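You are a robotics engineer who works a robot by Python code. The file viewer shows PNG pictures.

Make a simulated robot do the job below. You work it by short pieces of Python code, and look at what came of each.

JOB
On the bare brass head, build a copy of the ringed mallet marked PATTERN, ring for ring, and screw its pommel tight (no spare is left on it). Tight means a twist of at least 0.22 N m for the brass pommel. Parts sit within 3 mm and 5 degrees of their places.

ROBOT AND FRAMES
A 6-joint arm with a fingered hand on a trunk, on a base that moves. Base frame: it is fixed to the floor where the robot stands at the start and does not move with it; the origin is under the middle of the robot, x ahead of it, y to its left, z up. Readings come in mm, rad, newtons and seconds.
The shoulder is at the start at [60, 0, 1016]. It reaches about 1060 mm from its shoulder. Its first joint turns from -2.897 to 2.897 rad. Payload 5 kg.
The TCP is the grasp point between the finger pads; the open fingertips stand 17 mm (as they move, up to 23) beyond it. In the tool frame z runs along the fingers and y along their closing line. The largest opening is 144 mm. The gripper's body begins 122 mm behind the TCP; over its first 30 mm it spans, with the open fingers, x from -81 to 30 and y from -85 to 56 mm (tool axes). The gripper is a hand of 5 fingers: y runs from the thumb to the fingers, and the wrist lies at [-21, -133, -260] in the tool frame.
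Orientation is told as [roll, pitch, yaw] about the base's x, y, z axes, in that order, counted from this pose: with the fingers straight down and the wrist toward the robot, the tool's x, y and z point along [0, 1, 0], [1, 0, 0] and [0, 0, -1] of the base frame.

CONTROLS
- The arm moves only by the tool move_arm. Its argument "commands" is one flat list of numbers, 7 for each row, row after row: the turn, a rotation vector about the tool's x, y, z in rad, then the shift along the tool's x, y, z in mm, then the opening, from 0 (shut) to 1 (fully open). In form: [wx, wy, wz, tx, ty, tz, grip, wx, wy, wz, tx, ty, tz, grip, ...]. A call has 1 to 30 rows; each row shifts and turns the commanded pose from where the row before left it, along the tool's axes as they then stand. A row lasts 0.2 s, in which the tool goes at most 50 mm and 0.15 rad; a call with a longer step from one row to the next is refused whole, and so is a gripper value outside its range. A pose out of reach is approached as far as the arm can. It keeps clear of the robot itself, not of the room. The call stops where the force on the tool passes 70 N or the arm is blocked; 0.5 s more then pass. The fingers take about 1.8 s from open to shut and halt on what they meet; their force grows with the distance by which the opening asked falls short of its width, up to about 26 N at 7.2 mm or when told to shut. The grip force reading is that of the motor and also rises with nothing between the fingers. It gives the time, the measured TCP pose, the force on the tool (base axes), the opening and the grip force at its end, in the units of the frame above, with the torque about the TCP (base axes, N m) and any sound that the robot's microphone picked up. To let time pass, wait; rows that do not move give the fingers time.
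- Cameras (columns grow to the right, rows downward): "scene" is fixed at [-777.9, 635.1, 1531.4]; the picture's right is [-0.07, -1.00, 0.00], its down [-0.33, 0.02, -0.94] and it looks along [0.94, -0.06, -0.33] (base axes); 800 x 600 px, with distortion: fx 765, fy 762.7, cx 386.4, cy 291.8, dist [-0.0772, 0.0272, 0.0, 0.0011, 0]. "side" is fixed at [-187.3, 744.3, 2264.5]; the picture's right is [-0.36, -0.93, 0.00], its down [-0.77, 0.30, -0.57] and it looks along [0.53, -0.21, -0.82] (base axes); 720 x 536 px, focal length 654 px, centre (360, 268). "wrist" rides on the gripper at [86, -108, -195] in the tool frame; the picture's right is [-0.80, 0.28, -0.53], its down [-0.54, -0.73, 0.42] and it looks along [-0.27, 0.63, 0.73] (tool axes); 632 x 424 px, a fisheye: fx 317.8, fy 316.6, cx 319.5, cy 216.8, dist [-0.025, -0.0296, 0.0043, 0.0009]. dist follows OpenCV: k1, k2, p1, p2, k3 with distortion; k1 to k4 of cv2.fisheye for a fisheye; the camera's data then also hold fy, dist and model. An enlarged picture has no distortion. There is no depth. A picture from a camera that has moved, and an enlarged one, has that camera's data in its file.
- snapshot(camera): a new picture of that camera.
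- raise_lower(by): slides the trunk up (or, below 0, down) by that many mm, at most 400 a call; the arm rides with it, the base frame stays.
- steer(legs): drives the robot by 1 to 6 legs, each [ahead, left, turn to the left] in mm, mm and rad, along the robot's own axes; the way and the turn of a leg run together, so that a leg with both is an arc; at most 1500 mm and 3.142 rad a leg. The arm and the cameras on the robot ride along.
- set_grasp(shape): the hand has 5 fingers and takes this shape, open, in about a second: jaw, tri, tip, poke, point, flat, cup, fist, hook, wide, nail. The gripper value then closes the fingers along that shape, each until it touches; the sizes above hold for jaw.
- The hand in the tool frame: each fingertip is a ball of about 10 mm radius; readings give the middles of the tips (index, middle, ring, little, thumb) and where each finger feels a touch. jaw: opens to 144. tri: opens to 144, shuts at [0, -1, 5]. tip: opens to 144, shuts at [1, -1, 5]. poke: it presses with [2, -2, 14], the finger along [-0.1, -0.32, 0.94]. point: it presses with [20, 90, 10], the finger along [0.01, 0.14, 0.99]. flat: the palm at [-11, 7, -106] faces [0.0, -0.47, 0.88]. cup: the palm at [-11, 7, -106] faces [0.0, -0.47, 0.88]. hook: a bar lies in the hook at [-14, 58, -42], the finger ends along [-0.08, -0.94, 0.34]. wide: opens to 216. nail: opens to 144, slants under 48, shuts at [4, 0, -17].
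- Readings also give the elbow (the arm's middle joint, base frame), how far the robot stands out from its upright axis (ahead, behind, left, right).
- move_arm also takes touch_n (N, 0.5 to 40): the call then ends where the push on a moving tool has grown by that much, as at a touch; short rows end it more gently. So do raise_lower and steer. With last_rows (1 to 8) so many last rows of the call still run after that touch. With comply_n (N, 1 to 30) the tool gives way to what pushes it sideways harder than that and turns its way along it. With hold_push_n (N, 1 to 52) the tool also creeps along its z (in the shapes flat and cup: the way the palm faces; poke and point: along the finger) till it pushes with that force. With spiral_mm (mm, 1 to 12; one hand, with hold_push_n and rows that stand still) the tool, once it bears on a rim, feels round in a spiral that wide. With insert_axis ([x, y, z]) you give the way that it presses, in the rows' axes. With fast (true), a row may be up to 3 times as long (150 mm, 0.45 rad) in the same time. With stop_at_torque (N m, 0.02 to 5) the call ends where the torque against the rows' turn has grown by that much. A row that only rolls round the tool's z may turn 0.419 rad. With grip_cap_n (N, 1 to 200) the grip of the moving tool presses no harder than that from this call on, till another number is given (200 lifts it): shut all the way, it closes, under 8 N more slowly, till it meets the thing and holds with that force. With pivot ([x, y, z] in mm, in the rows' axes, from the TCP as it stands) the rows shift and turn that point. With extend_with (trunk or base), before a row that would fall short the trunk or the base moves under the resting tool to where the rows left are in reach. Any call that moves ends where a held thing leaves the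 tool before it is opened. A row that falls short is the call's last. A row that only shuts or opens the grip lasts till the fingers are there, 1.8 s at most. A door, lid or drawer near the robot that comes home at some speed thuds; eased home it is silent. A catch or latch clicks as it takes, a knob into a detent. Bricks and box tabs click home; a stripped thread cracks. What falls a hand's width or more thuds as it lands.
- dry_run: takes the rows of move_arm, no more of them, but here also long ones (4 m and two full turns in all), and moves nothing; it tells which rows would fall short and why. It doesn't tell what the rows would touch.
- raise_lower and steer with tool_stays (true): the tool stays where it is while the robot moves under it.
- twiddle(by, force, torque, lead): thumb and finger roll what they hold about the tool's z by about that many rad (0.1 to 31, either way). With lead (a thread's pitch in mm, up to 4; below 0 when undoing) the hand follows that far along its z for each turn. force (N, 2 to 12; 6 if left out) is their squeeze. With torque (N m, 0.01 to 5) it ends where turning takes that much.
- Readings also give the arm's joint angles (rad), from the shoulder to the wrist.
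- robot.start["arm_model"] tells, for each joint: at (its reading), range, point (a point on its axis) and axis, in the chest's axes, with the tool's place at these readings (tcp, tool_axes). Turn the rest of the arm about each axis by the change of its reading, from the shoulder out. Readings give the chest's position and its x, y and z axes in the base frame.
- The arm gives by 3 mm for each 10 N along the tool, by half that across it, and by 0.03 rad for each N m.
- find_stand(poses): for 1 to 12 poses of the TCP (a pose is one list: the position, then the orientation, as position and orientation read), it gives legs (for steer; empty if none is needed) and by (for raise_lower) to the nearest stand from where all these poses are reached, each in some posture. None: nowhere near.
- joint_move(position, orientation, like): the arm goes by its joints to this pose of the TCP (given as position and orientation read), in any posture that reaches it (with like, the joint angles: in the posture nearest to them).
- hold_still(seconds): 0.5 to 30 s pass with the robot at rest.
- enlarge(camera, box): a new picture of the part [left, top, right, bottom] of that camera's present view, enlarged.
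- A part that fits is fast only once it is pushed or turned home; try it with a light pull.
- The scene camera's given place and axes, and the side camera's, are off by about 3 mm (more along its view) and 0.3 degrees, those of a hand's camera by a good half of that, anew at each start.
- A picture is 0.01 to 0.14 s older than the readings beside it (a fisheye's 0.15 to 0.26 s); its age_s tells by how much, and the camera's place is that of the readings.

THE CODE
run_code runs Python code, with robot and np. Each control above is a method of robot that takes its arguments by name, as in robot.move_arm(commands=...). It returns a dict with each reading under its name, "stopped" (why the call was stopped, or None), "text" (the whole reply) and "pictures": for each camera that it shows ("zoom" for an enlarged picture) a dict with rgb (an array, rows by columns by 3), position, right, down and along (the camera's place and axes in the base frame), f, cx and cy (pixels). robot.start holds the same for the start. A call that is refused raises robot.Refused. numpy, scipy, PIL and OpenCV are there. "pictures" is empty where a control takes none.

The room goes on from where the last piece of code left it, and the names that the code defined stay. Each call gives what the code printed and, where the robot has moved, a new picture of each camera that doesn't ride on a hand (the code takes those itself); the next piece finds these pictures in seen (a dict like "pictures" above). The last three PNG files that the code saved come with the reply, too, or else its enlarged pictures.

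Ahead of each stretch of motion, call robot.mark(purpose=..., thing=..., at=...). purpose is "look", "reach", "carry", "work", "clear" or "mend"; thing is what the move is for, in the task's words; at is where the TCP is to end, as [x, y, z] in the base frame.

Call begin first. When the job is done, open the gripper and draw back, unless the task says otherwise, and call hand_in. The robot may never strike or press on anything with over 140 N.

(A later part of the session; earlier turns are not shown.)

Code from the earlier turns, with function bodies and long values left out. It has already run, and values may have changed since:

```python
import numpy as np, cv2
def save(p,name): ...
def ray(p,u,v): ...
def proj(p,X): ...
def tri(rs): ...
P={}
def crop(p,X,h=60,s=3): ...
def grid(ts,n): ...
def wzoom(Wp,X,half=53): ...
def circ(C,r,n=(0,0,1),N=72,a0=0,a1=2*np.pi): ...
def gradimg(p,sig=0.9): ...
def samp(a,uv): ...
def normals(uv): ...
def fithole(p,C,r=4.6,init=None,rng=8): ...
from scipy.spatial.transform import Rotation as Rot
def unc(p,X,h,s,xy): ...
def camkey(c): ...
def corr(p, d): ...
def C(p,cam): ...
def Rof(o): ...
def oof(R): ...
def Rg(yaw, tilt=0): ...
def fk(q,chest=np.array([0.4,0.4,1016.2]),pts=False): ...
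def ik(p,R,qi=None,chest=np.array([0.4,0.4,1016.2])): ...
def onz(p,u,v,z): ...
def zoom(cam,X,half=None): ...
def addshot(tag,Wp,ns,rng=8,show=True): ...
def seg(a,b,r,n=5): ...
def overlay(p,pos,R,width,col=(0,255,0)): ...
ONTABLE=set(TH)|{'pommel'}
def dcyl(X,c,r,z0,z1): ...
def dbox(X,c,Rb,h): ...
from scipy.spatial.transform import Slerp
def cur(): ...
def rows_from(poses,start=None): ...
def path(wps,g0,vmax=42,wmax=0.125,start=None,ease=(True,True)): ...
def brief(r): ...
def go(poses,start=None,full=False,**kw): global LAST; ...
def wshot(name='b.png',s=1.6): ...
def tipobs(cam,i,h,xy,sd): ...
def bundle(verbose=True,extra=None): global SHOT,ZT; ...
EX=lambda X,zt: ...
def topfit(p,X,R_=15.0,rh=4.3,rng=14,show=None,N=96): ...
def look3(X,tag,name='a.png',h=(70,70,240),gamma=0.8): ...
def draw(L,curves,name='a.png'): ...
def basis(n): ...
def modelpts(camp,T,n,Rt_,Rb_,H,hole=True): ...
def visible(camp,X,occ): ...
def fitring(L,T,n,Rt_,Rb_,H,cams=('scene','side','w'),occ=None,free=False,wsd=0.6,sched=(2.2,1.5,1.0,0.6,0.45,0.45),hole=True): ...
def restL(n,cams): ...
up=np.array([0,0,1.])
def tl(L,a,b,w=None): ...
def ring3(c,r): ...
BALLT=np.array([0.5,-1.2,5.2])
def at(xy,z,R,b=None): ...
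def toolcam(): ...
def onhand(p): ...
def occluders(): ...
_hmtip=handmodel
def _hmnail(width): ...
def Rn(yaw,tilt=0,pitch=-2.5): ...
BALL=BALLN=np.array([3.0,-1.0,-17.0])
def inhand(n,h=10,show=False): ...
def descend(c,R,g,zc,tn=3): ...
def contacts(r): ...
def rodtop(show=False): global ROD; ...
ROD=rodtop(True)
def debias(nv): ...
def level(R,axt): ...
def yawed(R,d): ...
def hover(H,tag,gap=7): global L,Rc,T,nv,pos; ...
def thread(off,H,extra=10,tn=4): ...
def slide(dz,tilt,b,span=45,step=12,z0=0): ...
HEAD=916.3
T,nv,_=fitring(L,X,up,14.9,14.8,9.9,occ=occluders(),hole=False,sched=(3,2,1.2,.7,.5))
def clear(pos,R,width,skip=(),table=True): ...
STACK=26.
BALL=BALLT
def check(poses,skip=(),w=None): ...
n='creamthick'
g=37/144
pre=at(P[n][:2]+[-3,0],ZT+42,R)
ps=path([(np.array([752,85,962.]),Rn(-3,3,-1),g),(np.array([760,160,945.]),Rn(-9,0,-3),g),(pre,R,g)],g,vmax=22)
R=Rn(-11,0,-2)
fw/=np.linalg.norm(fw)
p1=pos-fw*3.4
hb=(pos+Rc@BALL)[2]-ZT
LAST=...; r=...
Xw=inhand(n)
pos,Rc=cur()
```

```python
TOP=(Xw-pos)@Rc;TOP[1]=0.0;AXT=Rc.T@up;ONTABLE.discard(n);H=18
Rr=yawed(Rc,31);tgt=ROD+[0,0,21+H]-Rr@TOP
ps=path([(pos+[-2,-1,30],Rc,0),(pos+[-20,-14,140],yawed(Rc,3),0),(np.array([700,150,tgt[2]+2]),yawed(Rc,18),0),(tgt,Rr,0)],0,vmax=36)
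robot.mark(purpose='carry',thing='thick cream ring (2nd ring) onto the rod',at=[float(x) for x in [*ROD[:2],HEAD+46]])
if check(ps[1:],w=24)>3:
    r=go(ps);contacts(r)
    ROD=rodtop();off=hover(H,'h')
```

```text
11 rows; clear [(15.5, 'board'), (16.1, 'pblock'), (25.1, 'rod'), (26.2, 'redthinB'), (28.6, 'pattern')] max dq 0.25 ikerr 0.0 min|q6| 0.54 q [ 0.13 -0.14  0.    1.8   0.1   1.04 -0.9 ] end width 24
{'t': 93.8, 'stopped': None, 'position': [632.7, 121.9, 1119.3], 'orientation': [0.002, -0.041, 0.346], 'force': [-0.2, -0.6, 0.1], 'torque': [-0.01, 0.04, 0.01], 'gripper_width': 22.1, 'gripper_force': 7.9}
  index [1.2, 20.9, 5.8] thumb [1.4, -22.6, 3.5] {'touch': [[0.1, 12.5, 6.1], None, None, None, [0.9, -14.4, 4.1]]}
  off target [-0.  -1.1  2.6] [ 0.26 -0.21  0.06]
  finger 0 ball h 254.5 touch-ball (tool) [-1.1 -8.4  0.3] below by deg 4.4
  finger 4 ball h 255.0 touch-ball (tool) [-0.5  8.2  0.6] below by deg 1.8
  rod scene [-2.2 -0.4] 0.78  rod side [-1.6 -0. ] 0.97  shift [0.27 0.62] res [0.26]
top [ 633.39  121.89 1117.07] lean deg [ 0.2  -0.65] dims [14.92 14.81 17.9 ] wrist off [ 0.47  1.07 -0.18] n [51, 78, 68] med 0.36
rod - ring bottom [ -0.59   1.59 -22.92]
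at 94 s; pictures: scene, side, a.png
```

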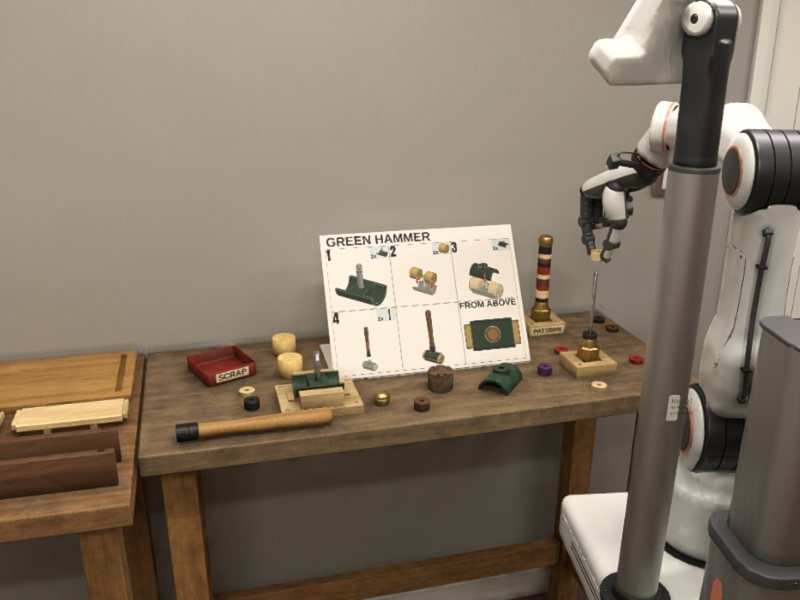

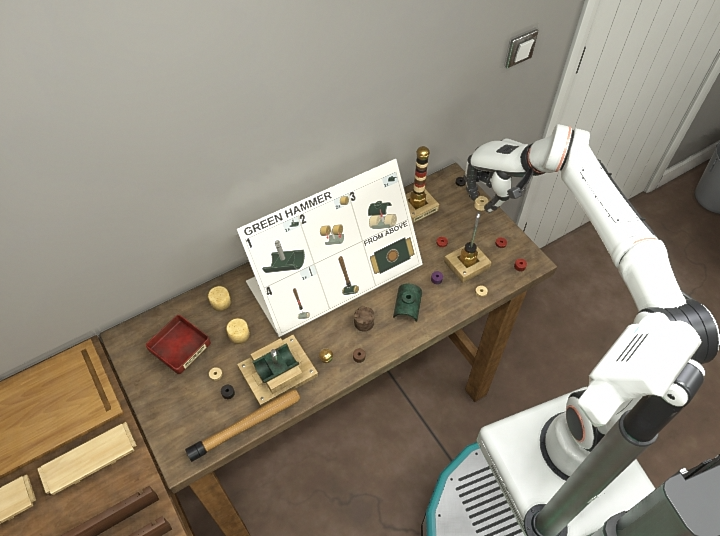

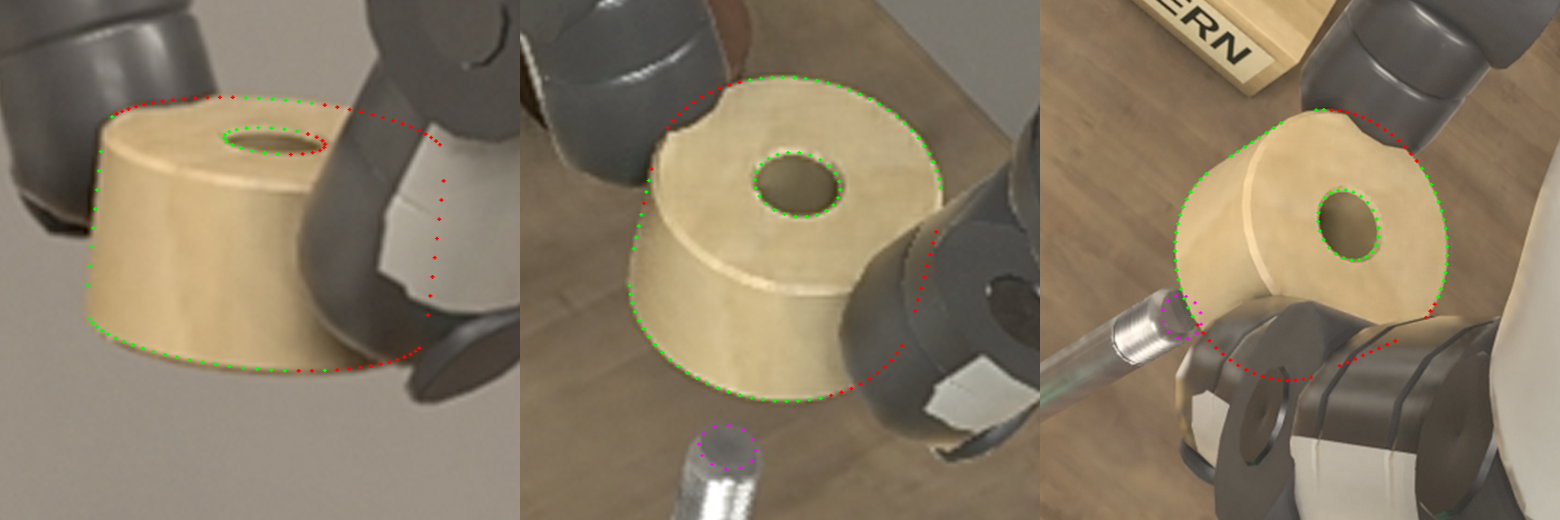

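```python
def closein(off,H,gap=2.5):
    global TOP,AXT
    pos,Rc=cur();TOP=(T-pos)@Rc;AXT=Rc.T@nv
    R2=level(Rc,AXT) if np.degrees(np.arccos(nv[2]))>1.2 else Rc
    tgt=ROD+[0,0,gap+H]-R2@TOP;d=tgt-pos
    r=go([(pos+d*[.6,.6,.35],R2,0),(pos+d*[1,1,.75],R2,0),(tgt,R2,0)])
    return hover(H,'h')
def thread(off,H,extra=6):
    pos,Rc=cur();p1=pos+[off[0],off[1],0];gap=-off[2]
    zs=[max(gap-1.5,0.3),gap+0.5,gap+2.5,gap+5]+list(np.linspace(gap+5,gap+H+extra,int(np.ceil((H+extra-5)/5))+1)[1:])
    return go([(p1+[0,0,-z],Rc,0) for z in zs])
off=closein(off,H)
if np.hypot(*off[:2])<1.3:
    T0=T.copy();p0=pos.copy();r=thread(off,H);contacts(r)
    pos,Rc=cur();X=T0+pos-p0;X[:2]=ROD[:2]
    L=look3(X-[0,0,H/2],'h2');T,nv,_=fitring(L,X,up,14.9,14.8,H-.1,occ=occluders(),hole=False,sched=(3,2,1.2,.7,.5));print(T-ROD,(T-pos)@Rc,TOP)
```

```text
{'t': 94.6, 'stopped': None, 'position': [630.5, 125.0, 1098.0], 'orientation': [-0.013, -0.052, 0.345], 'force': [-0.4, 0.6, 0.0], 'torque': [-0.01, 0.02, -0.01], 'gripper_width': 22.1, 'gripper_force': 8.5}
  index [1.2, 20.9, 5.8] thumb [1.4, -22.6, 3.5] {'touch': [[1.3, 12.3, 5.5], None, None, None, [0.7, -14.2, 3.7]]}
  off target [-1.3  1.2 -0.9] [ 0.16  0.12 -0.1 ]
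top [ 631.91  123.84 1095.57] lean deg [-1.03 -0.73] dims [15.03 14.8  17.9 ] wrist off [ 0.02  1.21 -0.15] n [53, 77, 63] med 0.32
rod - ring bottom [ 0.51 -0.39 -1.42]
{'t': 96.6, 'stopped': None, 'position': [632.5, 123.0, 1070.9], 'orientation': [-0.013, -0.052, 0.345], 'force': [0.0, -0.5, -0.4], 'torque': [0.03, 0.02, -0.03], 'gripper_width': 22.5, 'gripper_force': 7.9}
  index [1.2, 20.9, 5.8] thumb [1.4, -22.6, 3.5] {'touch': [[0.7, 12.3, 5.8], None, None, None, [0.8, -13.8, 4.7]]}
  off target [ 1.5 -1.6 -1.7] [0. 0. 0.]
  finger 0 ball h 206.3 touch-ball (tool) [-0.5 -8.6  0. ] below by deg 2.9
  finger 4 ball h 206.3 touch-ball (tool) [-0.6  8.8  1.2] below by deg 4.7
top [ 633.19  123.22 1069.1 ] lean deg [ 0.97 -1.61] dims [15.14 14.8  17.9 ] wrist off [-0.08  1.98 -1.1 ] n [39, 56, 43] med 0.29
[ 0.70569881 -0.49466565 -7.05414674] [-0.00417354  0.62850833  1.83500923] [-0.24739769  0.55108342  2.25643032]
at 97 s; pictures: scene, side, a.png
```

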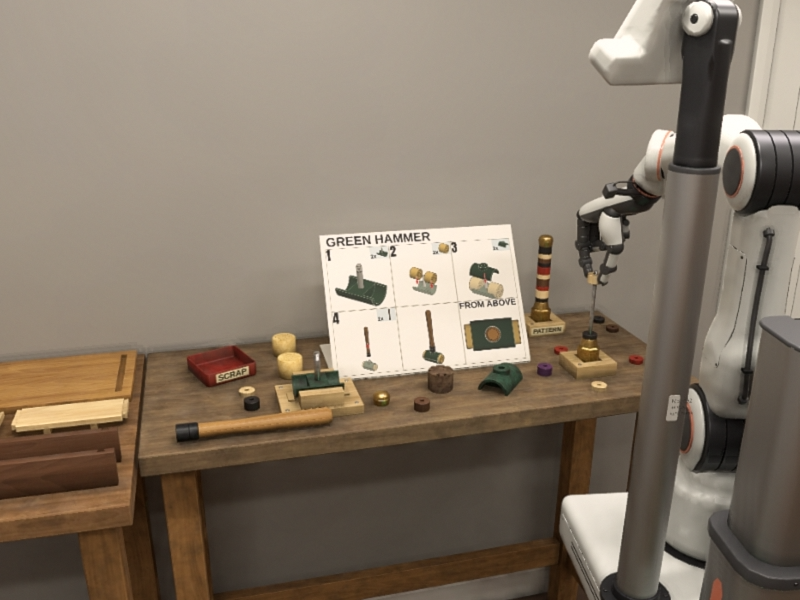

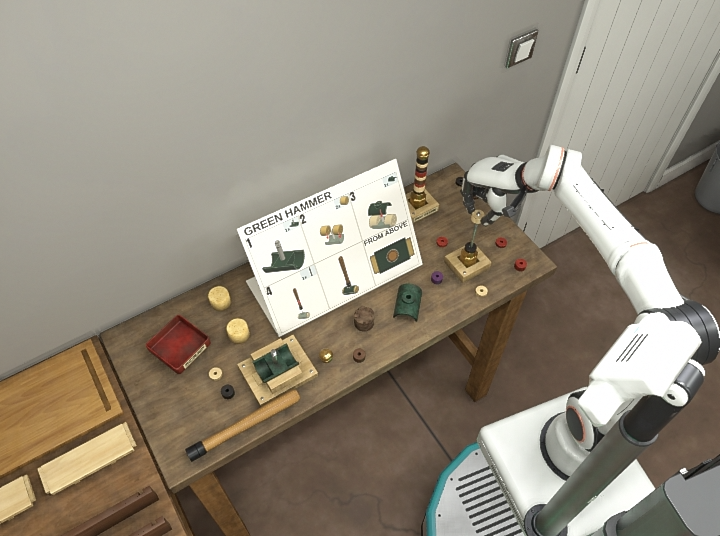

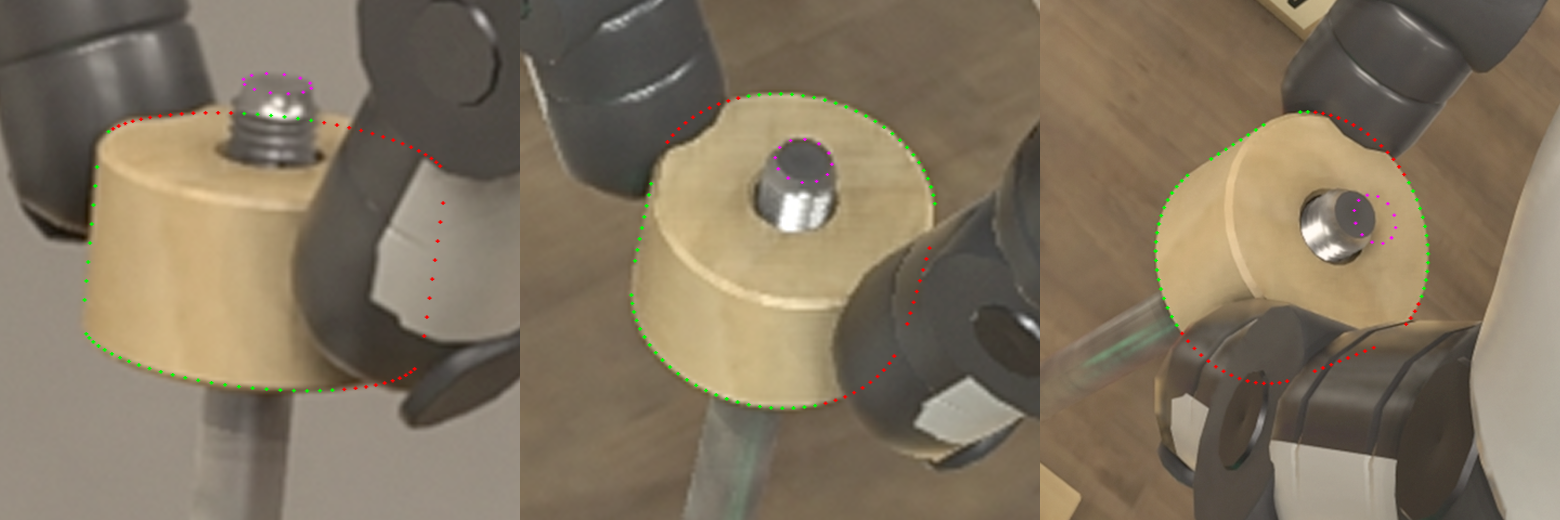

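```python
def seat(H,tilt,b,span=50,z0=4,step=11):
    global T,nv,L,pos,Rc,STACK
    ztop=HEAD+STACK+H;dz=T[2]-ztop-0.2
    pos,Rc=cur();b=np.array(b,float);B=pos+Rc@b
    axis=Rc[:,1]*[1,1,0];axis/=np.linalg.norm(axis);ps=[]
    zs=list(np.linspace(0,dz-4.5,max(1,int(np.ceil((dz-4.5)/step)))+1)[1:])+[dz-1.2,dz] if dz>6 else [dz*.6,dz]
    for z in zs:
        R=Rot.from_rotvec(axis*np.radians(tilt)*np.clip((z-z0)/span,0,1)).as_matrix()@Rc
        ps.append((B-[0,0,z]-R@b,R,0))
    check(ps,w=24,skip=['stack'])
    r=go(ps);contacts(r)
    pos,Rc=cur();X=np.array([*ROD[:2],ztop])
    L=look3(X-[0,0,H/2],'h2');T,nv,_=fitring(L,X,up,14.9,14.8,H-.1,occ=occluders(),hole=False,sched=(3,2,1.2,.7,.5));print('off seat',(T-X).round(2))
    STACK+=H
    return r
r=seat(18,20,[1.0,-0.8,5.0],span=60)
```

```text
12 rows; clear [(6.5, 'rod'), (29.0, 'head'), (57.3, 'block'), (91.5, 'creamthinA'), (94.6, 'redthinB')] max dq 0.08 ikerr 0.0 min|q6| 0.89 q [ 0.3   0.09  0.    2.01  0.66  0.97 -1.35] end width 24
{'t': 99.4, 'stopped': None, 'position': [632.7, 122.0, 962.0], 'orientation': [0.336, -0.047, 0.327], 'force': [-1.7, 1.1, 0.9], 'torque': [0.03, -0.01, -0.04], 'gripper_width': 22.5, 'gripper_force': 8.2}
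  index [1.5, 18.2, 6.3] thumb [2.5, -22.3, 3.6] {'touch': [[1.6, 12.7, 5.5], None, None, None, [0.4, -13.4, 3.2]]}
  off target [-0.4  0.6  0.3] [-0.06  0.09 -0.01]
  finger 0 ball h 97.5 touch-ball (tool) [ 0.1 -5.5 -0.8] below by deg -5.5
  finger 4 ball h 98.5 touch-ball (tool) [-2.1  8.9 -0.4] below by deg -0.6
top [632.78 123.24 962.75] lean deg [-0.14 -1.39] dims [14.9  14.92 17.9 ] wrist off [-0.1  -0.36 -0.18] n [34, 49, 35] med 0.31
off seat [ 0.29 -0.47  2.45]
at 99 s; pictures: scene, side, a.png
```

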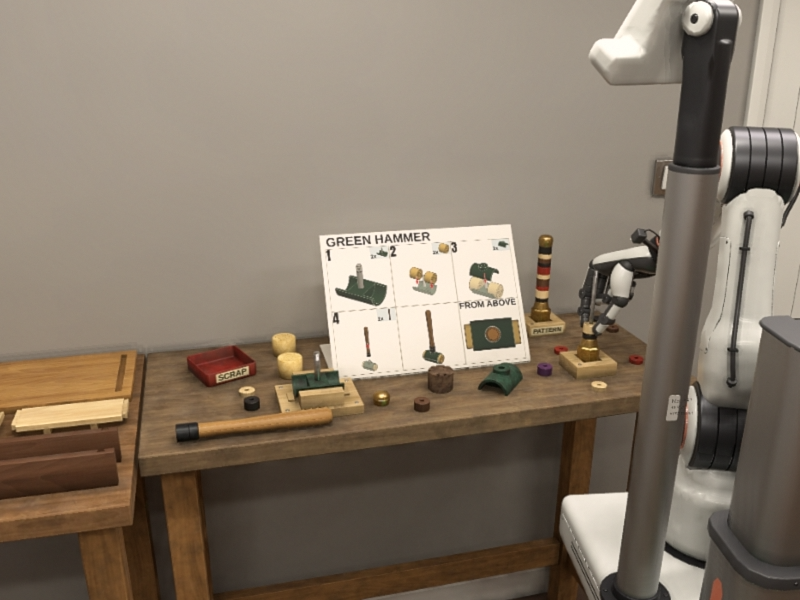

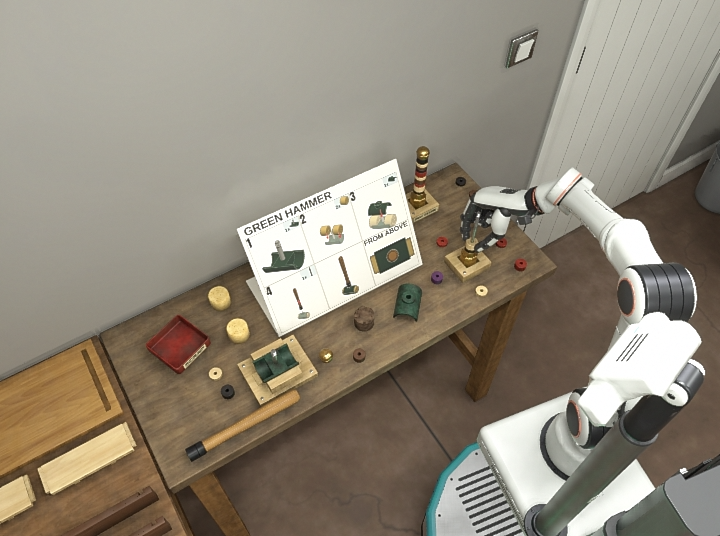

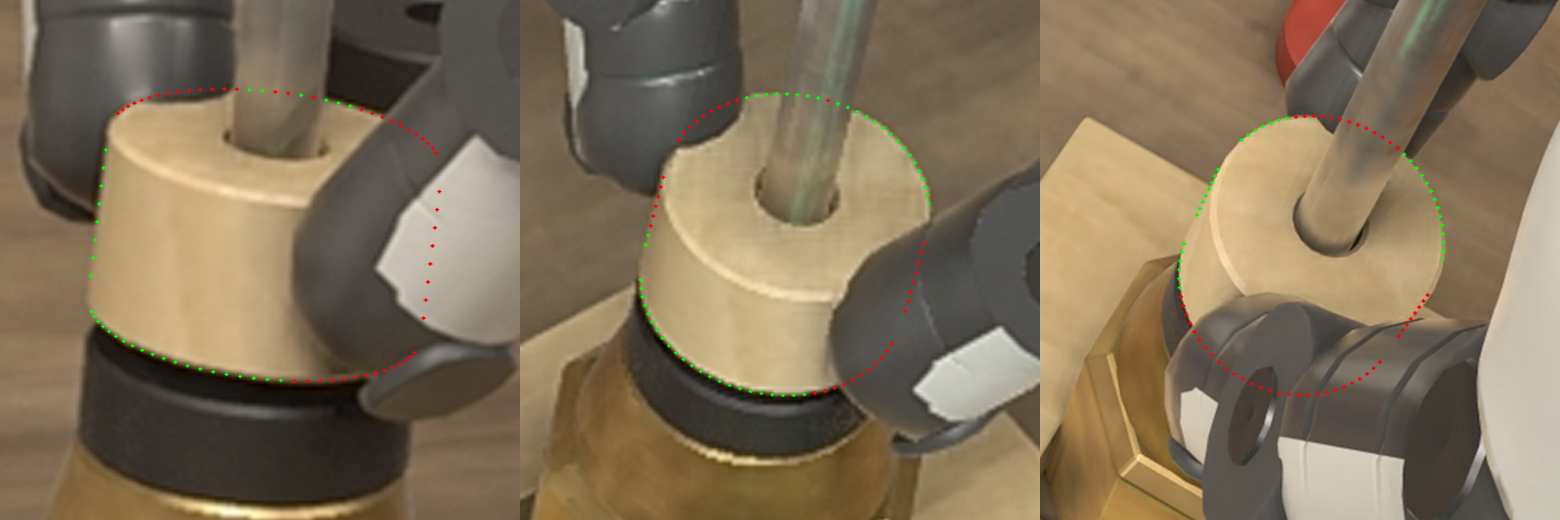

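```python
def stackview(name='c.png'):
    X=np.array([*ROD[:2],995.]);p=zoom('scene',X,half=75);save(p,name);return p
pos,Rc=cur();lat=Rc[:,0]*[1,1,0];lat/=np.linalg.norm(lat)
n='redthinA';R=Rn(35);g=40/144
mid=at(P[n],ZT+75,R,BALLN)
robot.mark(purpose='clear',thing='thick cream ring (2nd ring) on the rod',at=[float(x) for x in mid])
ps=[(pos-[0,0,1.5],Rc,0.29)]*2+path([(pos-lat*42+[0,0,2],Rc,0.3),(mid,R,0.5)],0.29,vmax=32,start=(pos-[0,0,1.5],Rc))
print(clear(mid,R,144)[:3])
if check(ps,skip=['stack'])>3:
    r=go(ps)
    robot.mark(purpose='reach',thing='thin red ring (3rd ring)',at=[float(x) for x in at(P[n],ZT+10,R,BALLN)])
    r=robot.set_grasp(shape='nail');LAST=r
    handmodel=_hmnail;BALL=BALLN
    ps=path([(at(P[n],ZT+28,R),R,g)],g,vmax=9)
    check(ps+[(at(P[n],ZT+10,R),R,g)],skip=[n])
    r=go(ps);Xw=inhand(n);stackview()
```

```text
[(32.0, 'redthick'), (58.9, 'block'), (65.1, 'redthinA')]
10 rows; clear [(8.1, 'rod'), (27.8, 'head'), (39.7, 'redthinA'), (40.1, 'redthick'), (54.3, 'block')] max dq 0.1 ikerr 0.0 min|q6| 0.96 q [ 0.42  0.25  0.    1.86  0.58  0.96 -1.81] end width 72
{'t': 101.8, 'stopped': None, 'position': [665.5, 4.3, 916.7], 'orientation': [0.002, -0.046, 0.609], 'force': [-0.4, 0.2, -0.7], 'torque': [-0.03, 0.0, -0.03], 'gripper_width': 69.8, 'gripper_force': 0.1}
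  index [0.0, 46.5, 4.9] thumb [-0.6, -47.5, 3.8] {}
  off target [ 0.7 -0.9 -1.3] [ 0.17 -0.05 -0.1 ]
9 rows; clear [(18.2, 'table'), (18.9, 'redthick'), (44.8, 'block'), (74.1, 'head'), (74.5, 'stack')] max dq 0.04 ikerr 0.0 min|q6| 0.85 q [ 0.42  0.34  0.    1.92  0.73  0.85 -1.94] end width 40
{'t': 105.2, 'stopped': None, 'position': [664.3, 4.5, 872.9], 'orientation': [-0.005, -0.038, 0.619], 'force': [-0.9, 0.0, -0.3], 'torque': [-0.01, -0.03, 0.02], 'gripper_width': 41.7, 'gripper_force': 0.0}
  index [3.0, 30.9, -16.4] thumb [2.4, -34.1, -17.6] {}
  off target [-0.5 -0.7  1.9] [-0.42  0.1   0.45]
seen [660.7   8.1 869.9] vs [661.7   6.7 869.9] 4.37 0.47
at 105 s; pictures: scene, side, b.png, c.png
```

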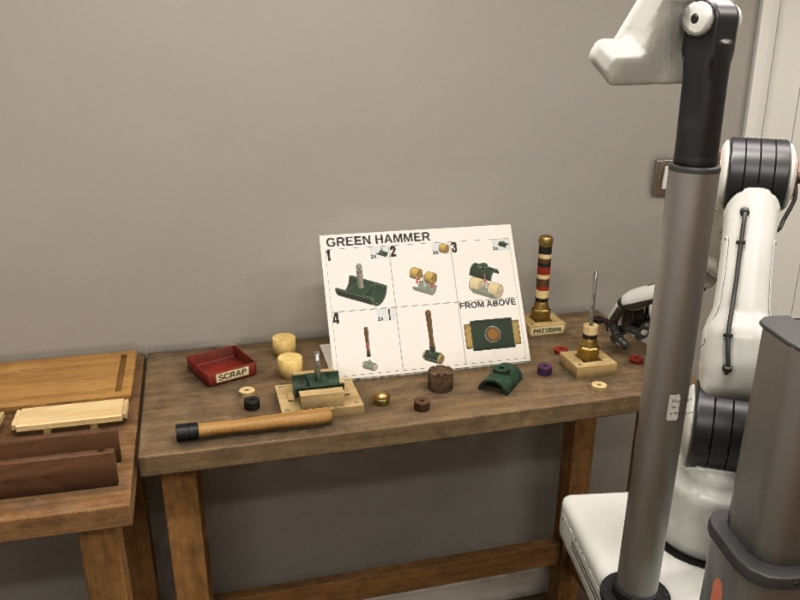

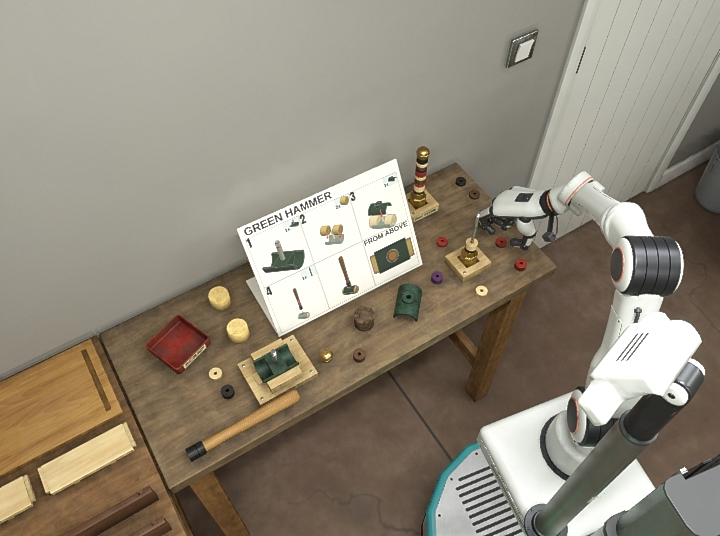

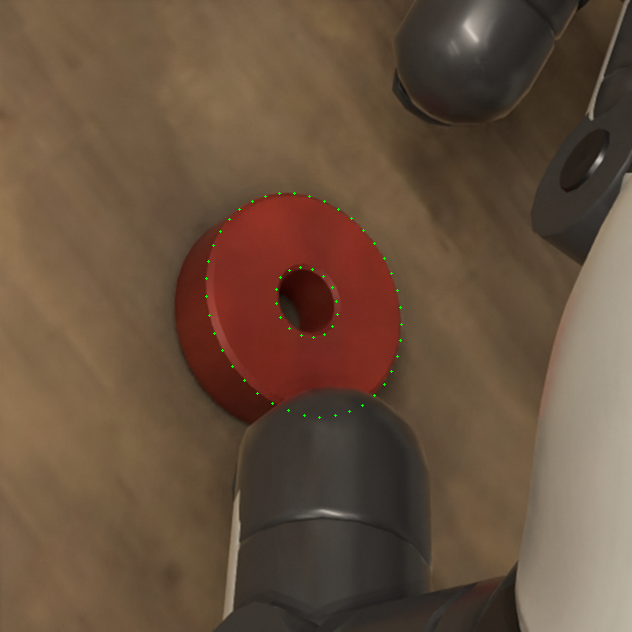

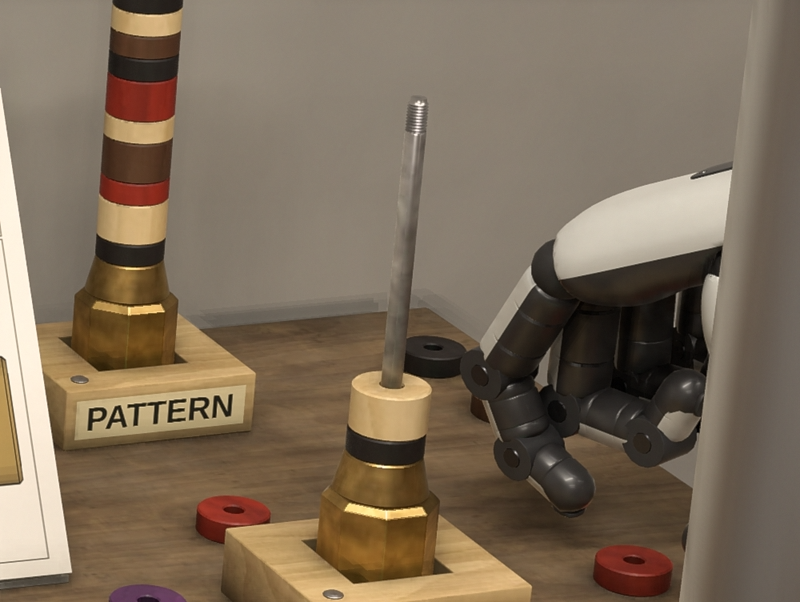

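```python
def pickthin(n,R,Xw,g=40/144):
    global LAST,TOP,AXT,pos,Rc
    r=descend(0.7*Xw+0.3*P[n],R,g,10);contacts(r)
    pos,Rc=cur()
    if (pos+Rc@BALL)[2]-ZT>14: print('too high');return False
    r=robot.move_arm(commands=[0,0,0,0,0,0,0.0]*3,grip_cap_n=5,hold_push_n=4);LAST=r;brief(r);contacts(r)
    pos,Rc=cur()
    robot.mark(purpose='carry',thing=LABEL[n]+' onto the rod',at=[float(x) for x in [*ROD[:2],HEAD+STACK-6]])
    r=go([(pos+[0,0,5],Rc,0),(pos+[0,0,13],Rc,0)]);a=contacts(r)
    pos,Rc=cur();TOP=np.array([2.0,-0.6,-16.0]);AXT=Rc.T@up
    return r['stopped'] is None and None not in a and np.mean(a)<12
LABEL={'redthinA':'thin red ring (3rd ring)','brownthick':'thick brown ring (4th ring)','creamthinA':'thin cream ring (5th ring)','redthick':'thick red ring (6th ring)','blackA':'thin black ring (7th ring)','brownthin':'thin brown ring (8th ring)','creamthinB':'thin cream ring (9th ring)','blackthick':'thick black ring (10th ring)','pommel':'brass pommel'}
ROD=rodtop()
ok=pickthin(n,R,Xw);print(ok)
L=look3(pos+Rc@TOP,'g3');T,nv,_=fitring(L,pos+Rc@TOP,up,14.9,14.85,9.9,cams=('side','w'),occ=occluders());print(TOP,(T-pos)@Rc)
```

```text
rod scene [-1.8 -0.4] 0.98  rod side [-1.6 -0. ] 0.96  shift [0.27 0.54] res [0.23]
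{'t': 107.0, 'stopped': "stopped in row 6: the force on the tool changed by as much as was asked; the commanded pose now lies on the row's line, as far along as the tool got", 'position': [665.5, 6.0, 854.1], 'orientation': [-0.001, -0.049, 0.609], 'force': [0.5, -0.4, 1.2], 'torque': [-0.03, 0.0, 0.0], 'gripper_width': 41.5, 'gripper_force': 0.0}
  index [3.0, 30.9, -16.4] thumb [2.4, -30.3, -18.0] {'touch': [None, None, None, None, [2.0, -32.3, -7.2]]}
  off target [ 1.3 -0.2  6.6] [ 0.13 -0.28 -0.11]
  no touch 0
  finger 4 ball h 10.7 touch-ball (tool) [-0.4 -2.  10.8] below by deg 82.0
{'t': 109.2, 'stopped': None, 'position': [665.1, 6.0, 853.8], 'orientation': [-0.001, -0.049, 0.609], 'force': [-0.4, -0.7, 4.2], 'torque': [-0.03, 0.04, 0.07], 'gripper_width': 24.0, 'gripper_force': 5.7}
  index [4.1, 20.0, -16.0] thumb [3.1, -24.1, -19.0] {'touch': [[3.1, 13.2, -16.3], None, None, None, [4.2, -17.8, -13.9]]}
  finger 0 ball h 10.8 touch-ball (tool) [-1.  -6.8 -0.3] below by deg 0.3
  finger 4 ball h 11.7 touch-ball (tool) [1.1 6.3 5.1] below by deg 35.8
{'t': 110.2, 'stopped': None, 'position': [664.3, 6.3, 866.0], 'orientation': [-0.001, -0.051, 0.609], 'force': [-0.3, 0.9, 0.1], 'torque': [-0.01, 0.0, -0.02], 'gripper_width': 23.6, 'gripper_force': 4.9}
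  index [4.1, 20.0, -16.0] thumb [4.8, -23.7, -17.4] {'touch': [[2.1, 12.9, -14.7], None, None, None, [4.9, -15.8, -17.4]]}
  off target [-0.8  0.3 -0.8] [ 0.07 -0.09  0.  ]
  finger 0 ball h 23.1 touch-ball (tool) [-2.  -7.1  1.3] below by deg 12.8
  finger 4 ball h 22.3 touch-ball (tool) [0.1 7.9 0. ] below by deg -2.9
True
top [662.32   8.96 882.73] lean deg [ 0.15 -0.97] dims [14.9  14.85  9.9 ] wrist off [-0.01  0.07 -1.13] n [78, 62] med 0.29
[  2.   -0.6 -16. ] [  3.2970662    0.74749596 -16.72138098]
at 110 s; pictures: scene, side, a.png
```

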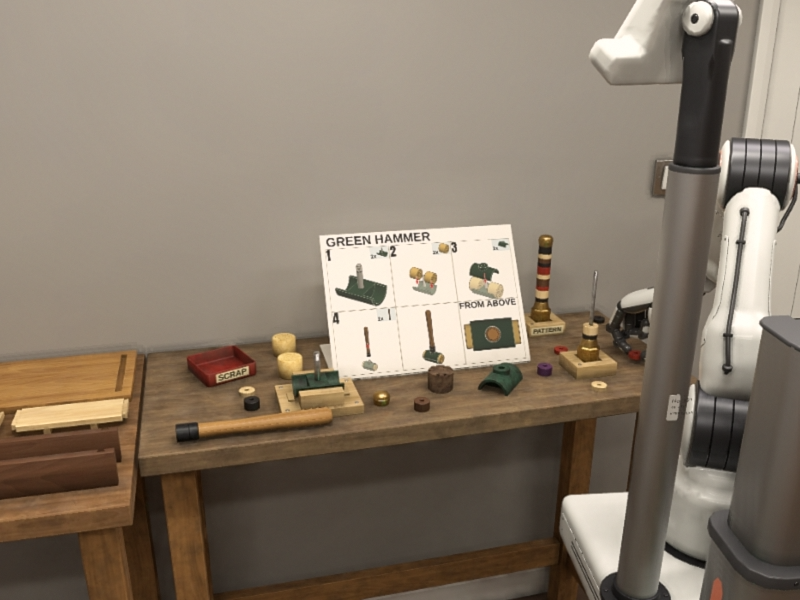

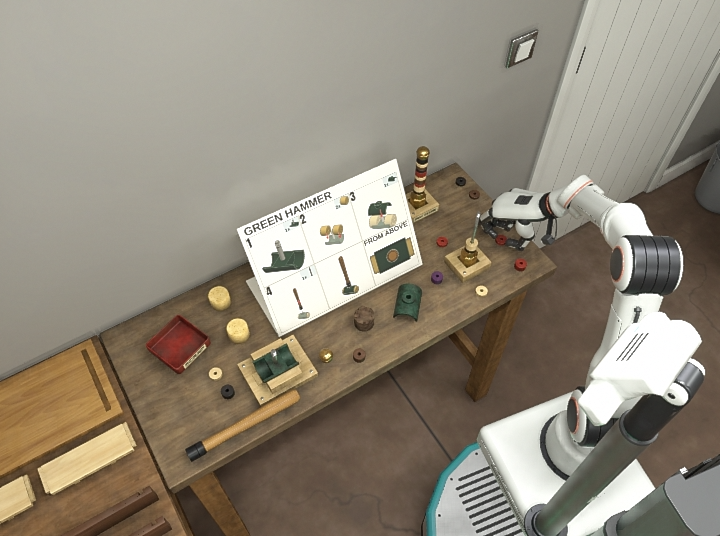

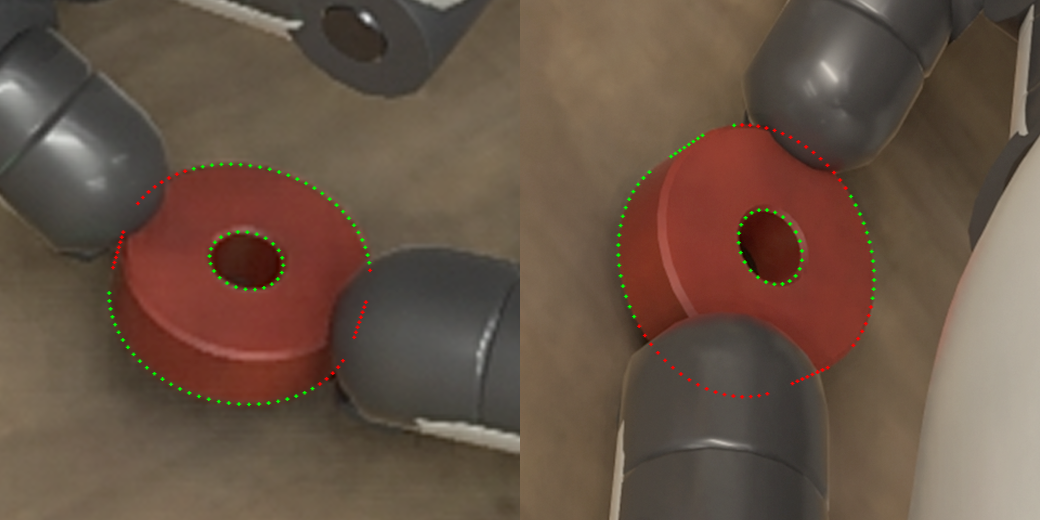

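```python
def yawof(R): return np.degrees(np.arctan2(R[1,1],R[0,1]))
def carry(H,yaw,vias,gap=7,vmax=36):
    pos,Rc=cur();y0=yawof(Rc);Rr=level(yawed(Rc,yaw-y0),AXT);tgt=ROD+[0,0,gap+H]-Rr@TOP
    wps=[]
    for v,fr in vias:
        v=np.array(v,float)
        if np.isnan(v[2]): v[2]=tgt[2]+4
        wps.append((v,yawed(Rc,(yaw-y0)*fr),0))
    ps=path(wps+[(tgt,Rr,0)],0,vmax=vmax)
    # the held part against the rod
    dmin=min(dcyl(np.array([p+R@TOP-[0,0,H]]),ROD,4+15,800,ROD[2])[0] for p,R,_ in ps);print('part-rod',round(dmin,1))
    if check(ps,w=24)<2 or dmin<4: return None
    r=go(ps);contacts(r)
    if r['stopped']: return None
    return hover(H,'h')
def onrod(off,H):
    global T,nv,L,pos,Rc
    if np.hypot(*off[:2])>1.0 or np.degrees(np.arccos(nv[2]))>2.5: off=closein(off,H)
    if np.hypot(*off[:2])>1.4: print('not lined up');return False
    T0=T.copy();p0=cur()[0];r=thread(off,H);contacts(r)
    pos,Rc=cur();X=T0+pos-p0;X[:2]=ROD[:2]
    L=look3(X-[0,0,H/2],'h2');T,nv,_=fitring(L,X,up,14.9,14.8,H-.1,occ=occluders(),hole=False,sched=(3,2,1.2,.7,.5));print('top-rod',(T-ROD).round(1),'in tool',((T-pos)@Rc).round(1),TOP.round(1))
    return r['stopped'] is None and T[2]<ROD[2]
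TOP=(T-pos)@Rc;ONTABLE.discard(n);H=10
off=carry(H,25,[(pos+[-1,4,100],0.1),([655,50,np.nan],0.6)])
if off is not None: ok=onrod(off,H);print(ok)
```

```text
part-rod 7.0
11 rows; clear [(13.3, 'rod'), (25.2, 'redthick'), (35.5, 'table'), (46.0, 'block'), (75.7, 'head')] max dq 0.13 ikerr 0.0 min|q6| 0.89 q [ 0.16 -0.11  0.    1.88  0.25  0.98 -1.1 ] end width 24
{'t': 112.9, 'stopped': None, 'position': [635.9, 123.1, 1076.6], 'orientation': [0.002, -0.046, 0.433], 'force': [0.4, 0.2, 0.1], 'torque': [-0.02, -0.03, -0.01], 'gripper_width': 23.4, 'gripper_force': 5.0}
  index [4.1, 20.0, -16.0] thumb [4.8, -23.7, -17.4] {'touch': [[3.2, 13.4, -14.5], None, None, None, [4.3, -14.5, -17.6]]}
  off target [1.9 2.4 0.2] [ 0.04  0.33 -0.18]
  finger 0 ball h 233.6 touch-ball (tool) [-0.9 -6.6  1.5] below by deg 15.3
  finger 4 ball h 233.0 touch-ball (tool) [-0.5  9.2 -0.2] below by deg -3.9
top [ 633.75  124.81 1091.69] lean deg [-0.35 -0.32] dims [14.9  14.66  9.9 ] wrist off [-0.61  0.9  -0.68] n [54, 76, 63] med 0.43
rod - ring bottom [-1.19 -1.25 -5.54]
{'t': 113.7, 'stopped': None, 'position': [634.9, 121.2, 1071.8], 'orientation': [0.004, -0.046, 0.435], 'force': [0.8, -0.3, 0.5], 'torque': [0.02, -0.02, 0.02], 'gripper_width': 23.4, 'gripper_force': 5.2}
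  index [4.1, 20.0, -16.0] thumb [3.4, -25.0, -17.8] {'touch': [[3.1, 13.9, -14.8], None, None, None, [4.1, -15.2, -15.9]]}
  off target [ 0.3 -0.7 -1.8] [0.1  0.05 0.12]
top [ 632.5   123.03 1088.62] lean deg [-0.5  -0.25] dims [14.9  14.62  9.9 ] wrist off [ 0.08  0.08 -1.03] n [65, 78, 61] med 0.45
rod - ring bottom [ 0.03  0.54 -2.47]
{'t': 115.4, 'stopped': None, 'position': [634.6, 120.5, 1053.8], 'orientation': [0.003, -0.044, 0.433], 'force': [0.3, 0.0, -0.3], 'torque': [0.0, -0.01, 0.0], 'gripper_width': 23.3, 'gripper_force': 5.1}
  index [4.1, 20.0, -16.0] thumb [3.3, -23.7, -18.2] {'touch': [[2.6, 13.9, -15.2], None, None, None, [4.3, -15.4, -15.8]]}
  off target [-0.3 -1.2  0.5] [-0.1   0.08 -0.12]
  finger 0 ball h 210.8 touch-ball (tool) [-1.5 -6.1  0.8] below by deg 9.7
  finger 4 ball h 211.0 touch-ball (tool) [1.  8.3 2.4] below by deg 13.5
top [ 632.96  122.97 1068.88] lean deg [-1.14 -2.35] dims [14.9  14.79  9.9 ] wrist off [-1.01  0.34  0.15] n [41, 54, 40] med 0.37
top-rod [ 0.5 -0.7 -7.3] in tool [  3.    0.2 -15.1] [  2.5  -0.5 -15.1]
True
at 115 s; pictures: scene, side, a.png
```

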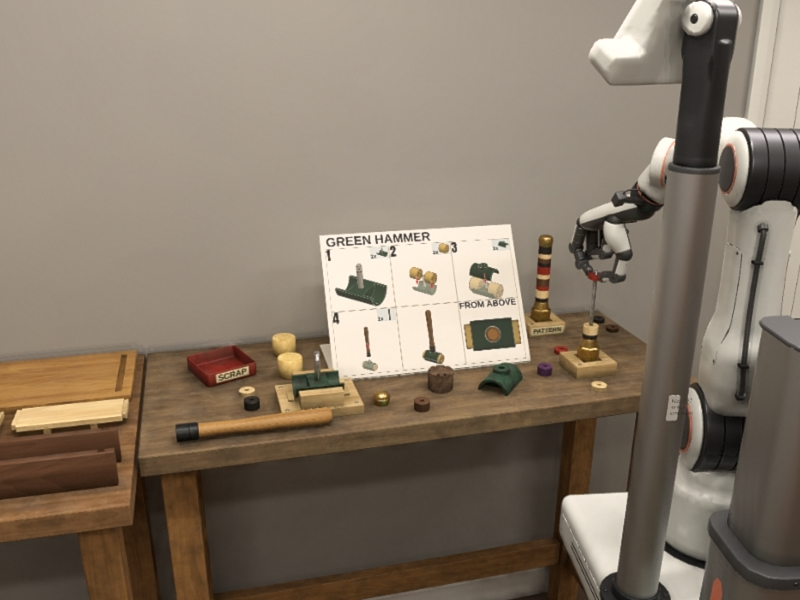

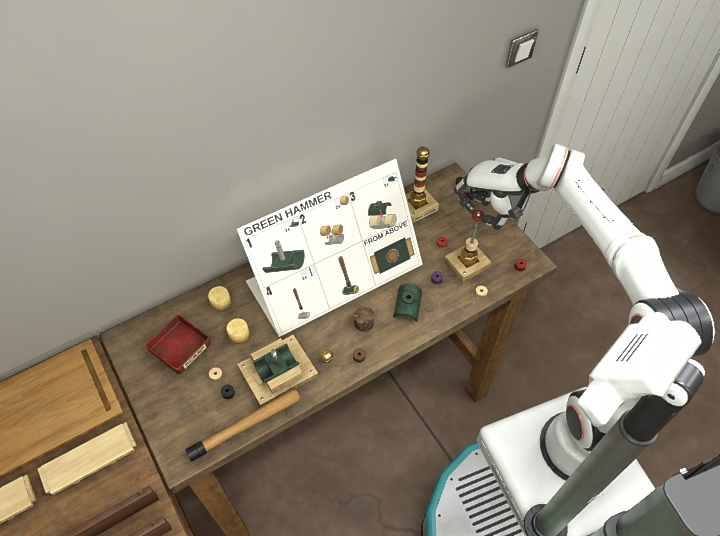

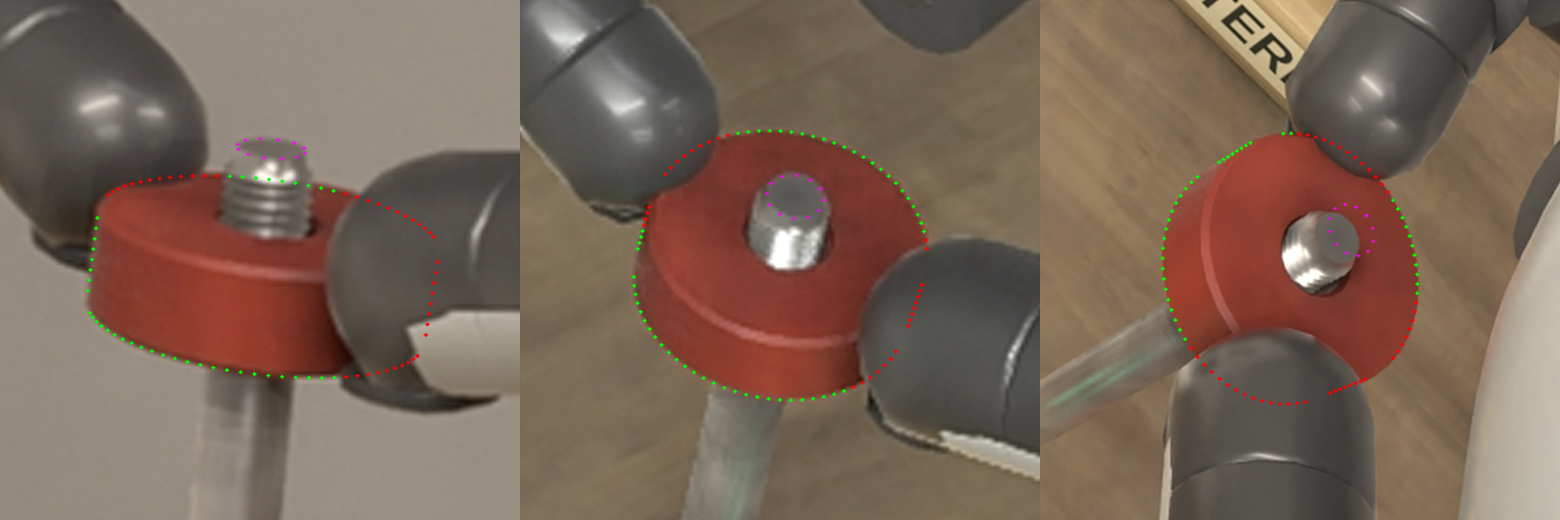

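```python
r=seat(10,20,[3.6,-1.5,-16.0],span=55,z0=2)
for tilt in (0,15,20):
  for yaw in (20,35,50,65,80):
    R=Rn(yaw,tilt,0);handmodel=_hmtip;p_=at(P['brownthick'],ZT+14,R,BALLT)
    print(tilt,yaw,clear(p_,R,44,skip=['brownthick'])[:3],ik(p_,R,LAST['joint angles'],np.array(LAST['chest position']))[0].round(2))
handmodel=_hmnail
```

```text
11 rows; clear [(6.5, 'rod'), (43.0, 'head'), (71.3, 'block'), (101.5, 'board'), (102.4, 'redthinB')] max dq 0.06 ikerr 0.0 min|q6| 0.95 q [ 0.31  0.14  0.    1.96  0.63  1.06 -1.44] end width 24
{'t': 117.8, 'stopped': None, 'position': [631.4, 127.3, 957.3], 'orientation': [0.348, -0.042, 0.421], 'force': [-0.1, 1.1, 3.7], 'torque': [0.01, -0.03, -0.03], 'gripper_width': 22.9, 'gripper_force': 5.3}
  index [4.0, 20.3, -17.5] thumb [3.3, -23.7, -18.2] {'touch': [[0.6, 11.5, -11.0], None, None, None, [0.4, -14.9, -10.2]]}
  off target [-0.8  1.7  2.1] [-0.21 -0.14  0.16]
  finger 0 ball h 116.0 touch-ball (tool) [-3.4 -8.8  6.5] below by deg 41.8
  finger 4 ball h 114.6 touch-ball (tool) [-2.9  8.8  8. ] below by deg 41.6
top [632.66 123.77 969.76] lean deg [-1.31 -0.36] dims [14.9  14.79  9.9 ] wrist off [-0.77  1.2   0.  ] n [42, 51, 37] med 0.35
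off seat [ 0.18  0.14 -0.54]
0 20 [(24.8, 'plug'), (32.6, 'pommel'), (44.0, 'table')] [-0.87  0.07  0.    2.18 -0.92  0.5   1.04]
0 35 [(23.6, 'pommel'), (26.3, 'plug'), (44.0, 'table')] [-0.78  0.05  0.    2.2  -0.47  0.31  0.44]
0 50 [(16.7, 'pommel'), (25.0, 'plug'), (44.0, 'table')] [-0.7   0.07  0.    2.18  0.31  0.32 -0.6 ]
0 65 [(13.4, 'pommel'), (25.9, 'plug'), (44.0, 'table')] [-0.63  0.11  0.    2.13  0.65  0.5  -1.27]
0 80 [(14.6, 'pommel'), (30.6, 'plug'), (44.0, 'table')] [-0.57  0.18  0.    2.05  0.66  0.73 -1.65]
15 20 [(10.3, 'plug'), (34.2, 'pommel'), (42.6, 'table')] [-0.71  0.02  0.    2.28 -0.18  0.18  0.53]
15 35 [(8.0, 'plug'), (26.3, 'pommel'), (42.6, 'table')] [-0.61  0.06  0.    2.23  0.77  0.32 -0.75]
15 50 [(7.0, 'plug'), (19.3, 'pommel'), (42.6, 'table')] [-0.54  0.14  0.    2.14  0.84  0.57 -1.19]
15 65 [(7.0, 'plug'), (14.2, 'pommel'), (42.6, 'table')] [-0.5   0.23  0.    2.02  0.74  0.81 -1.46]
15 80 [(12.4, 'plug'), (12.9, 'pommel'), (42.6, 'table')] [-0.48  0.32  0.    1.89  0.6   1.05 -1.67]
20 20 [(3.9, 'plug'), (34.2, 'pommel'), (41.5, 'table')] [-0.66  0.02  0.    2.31  0.64  0.14 -0.25]
20 35 [(1.4, 'plug'), (26.3, 'pommel'), (41.5, 'table')] [-0.56  0.08  0.    2.23  1.    0.4  -1.  ]
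20 50 [(0.4, 'plug'), (19.8, 'pommel'), (41.5, 'table')] [-0.49  0.17  0.    2.12  0.9   0.67 -1.28]
20 65 [(0.4, 'plug'), (14.5, 'pommel'), (41.5, 'table')] [-0.46  0.27  0.    1.99  0.75  0.91 -1.49]
20 80 [(6.8, 'plug'), (12.4, 'pommel'), (41.5, 'table')] [-0.45  0.38  0.    1.83  0.58  1.15 -1.68]
at 118 s; pictures: scene, side, a.png
```

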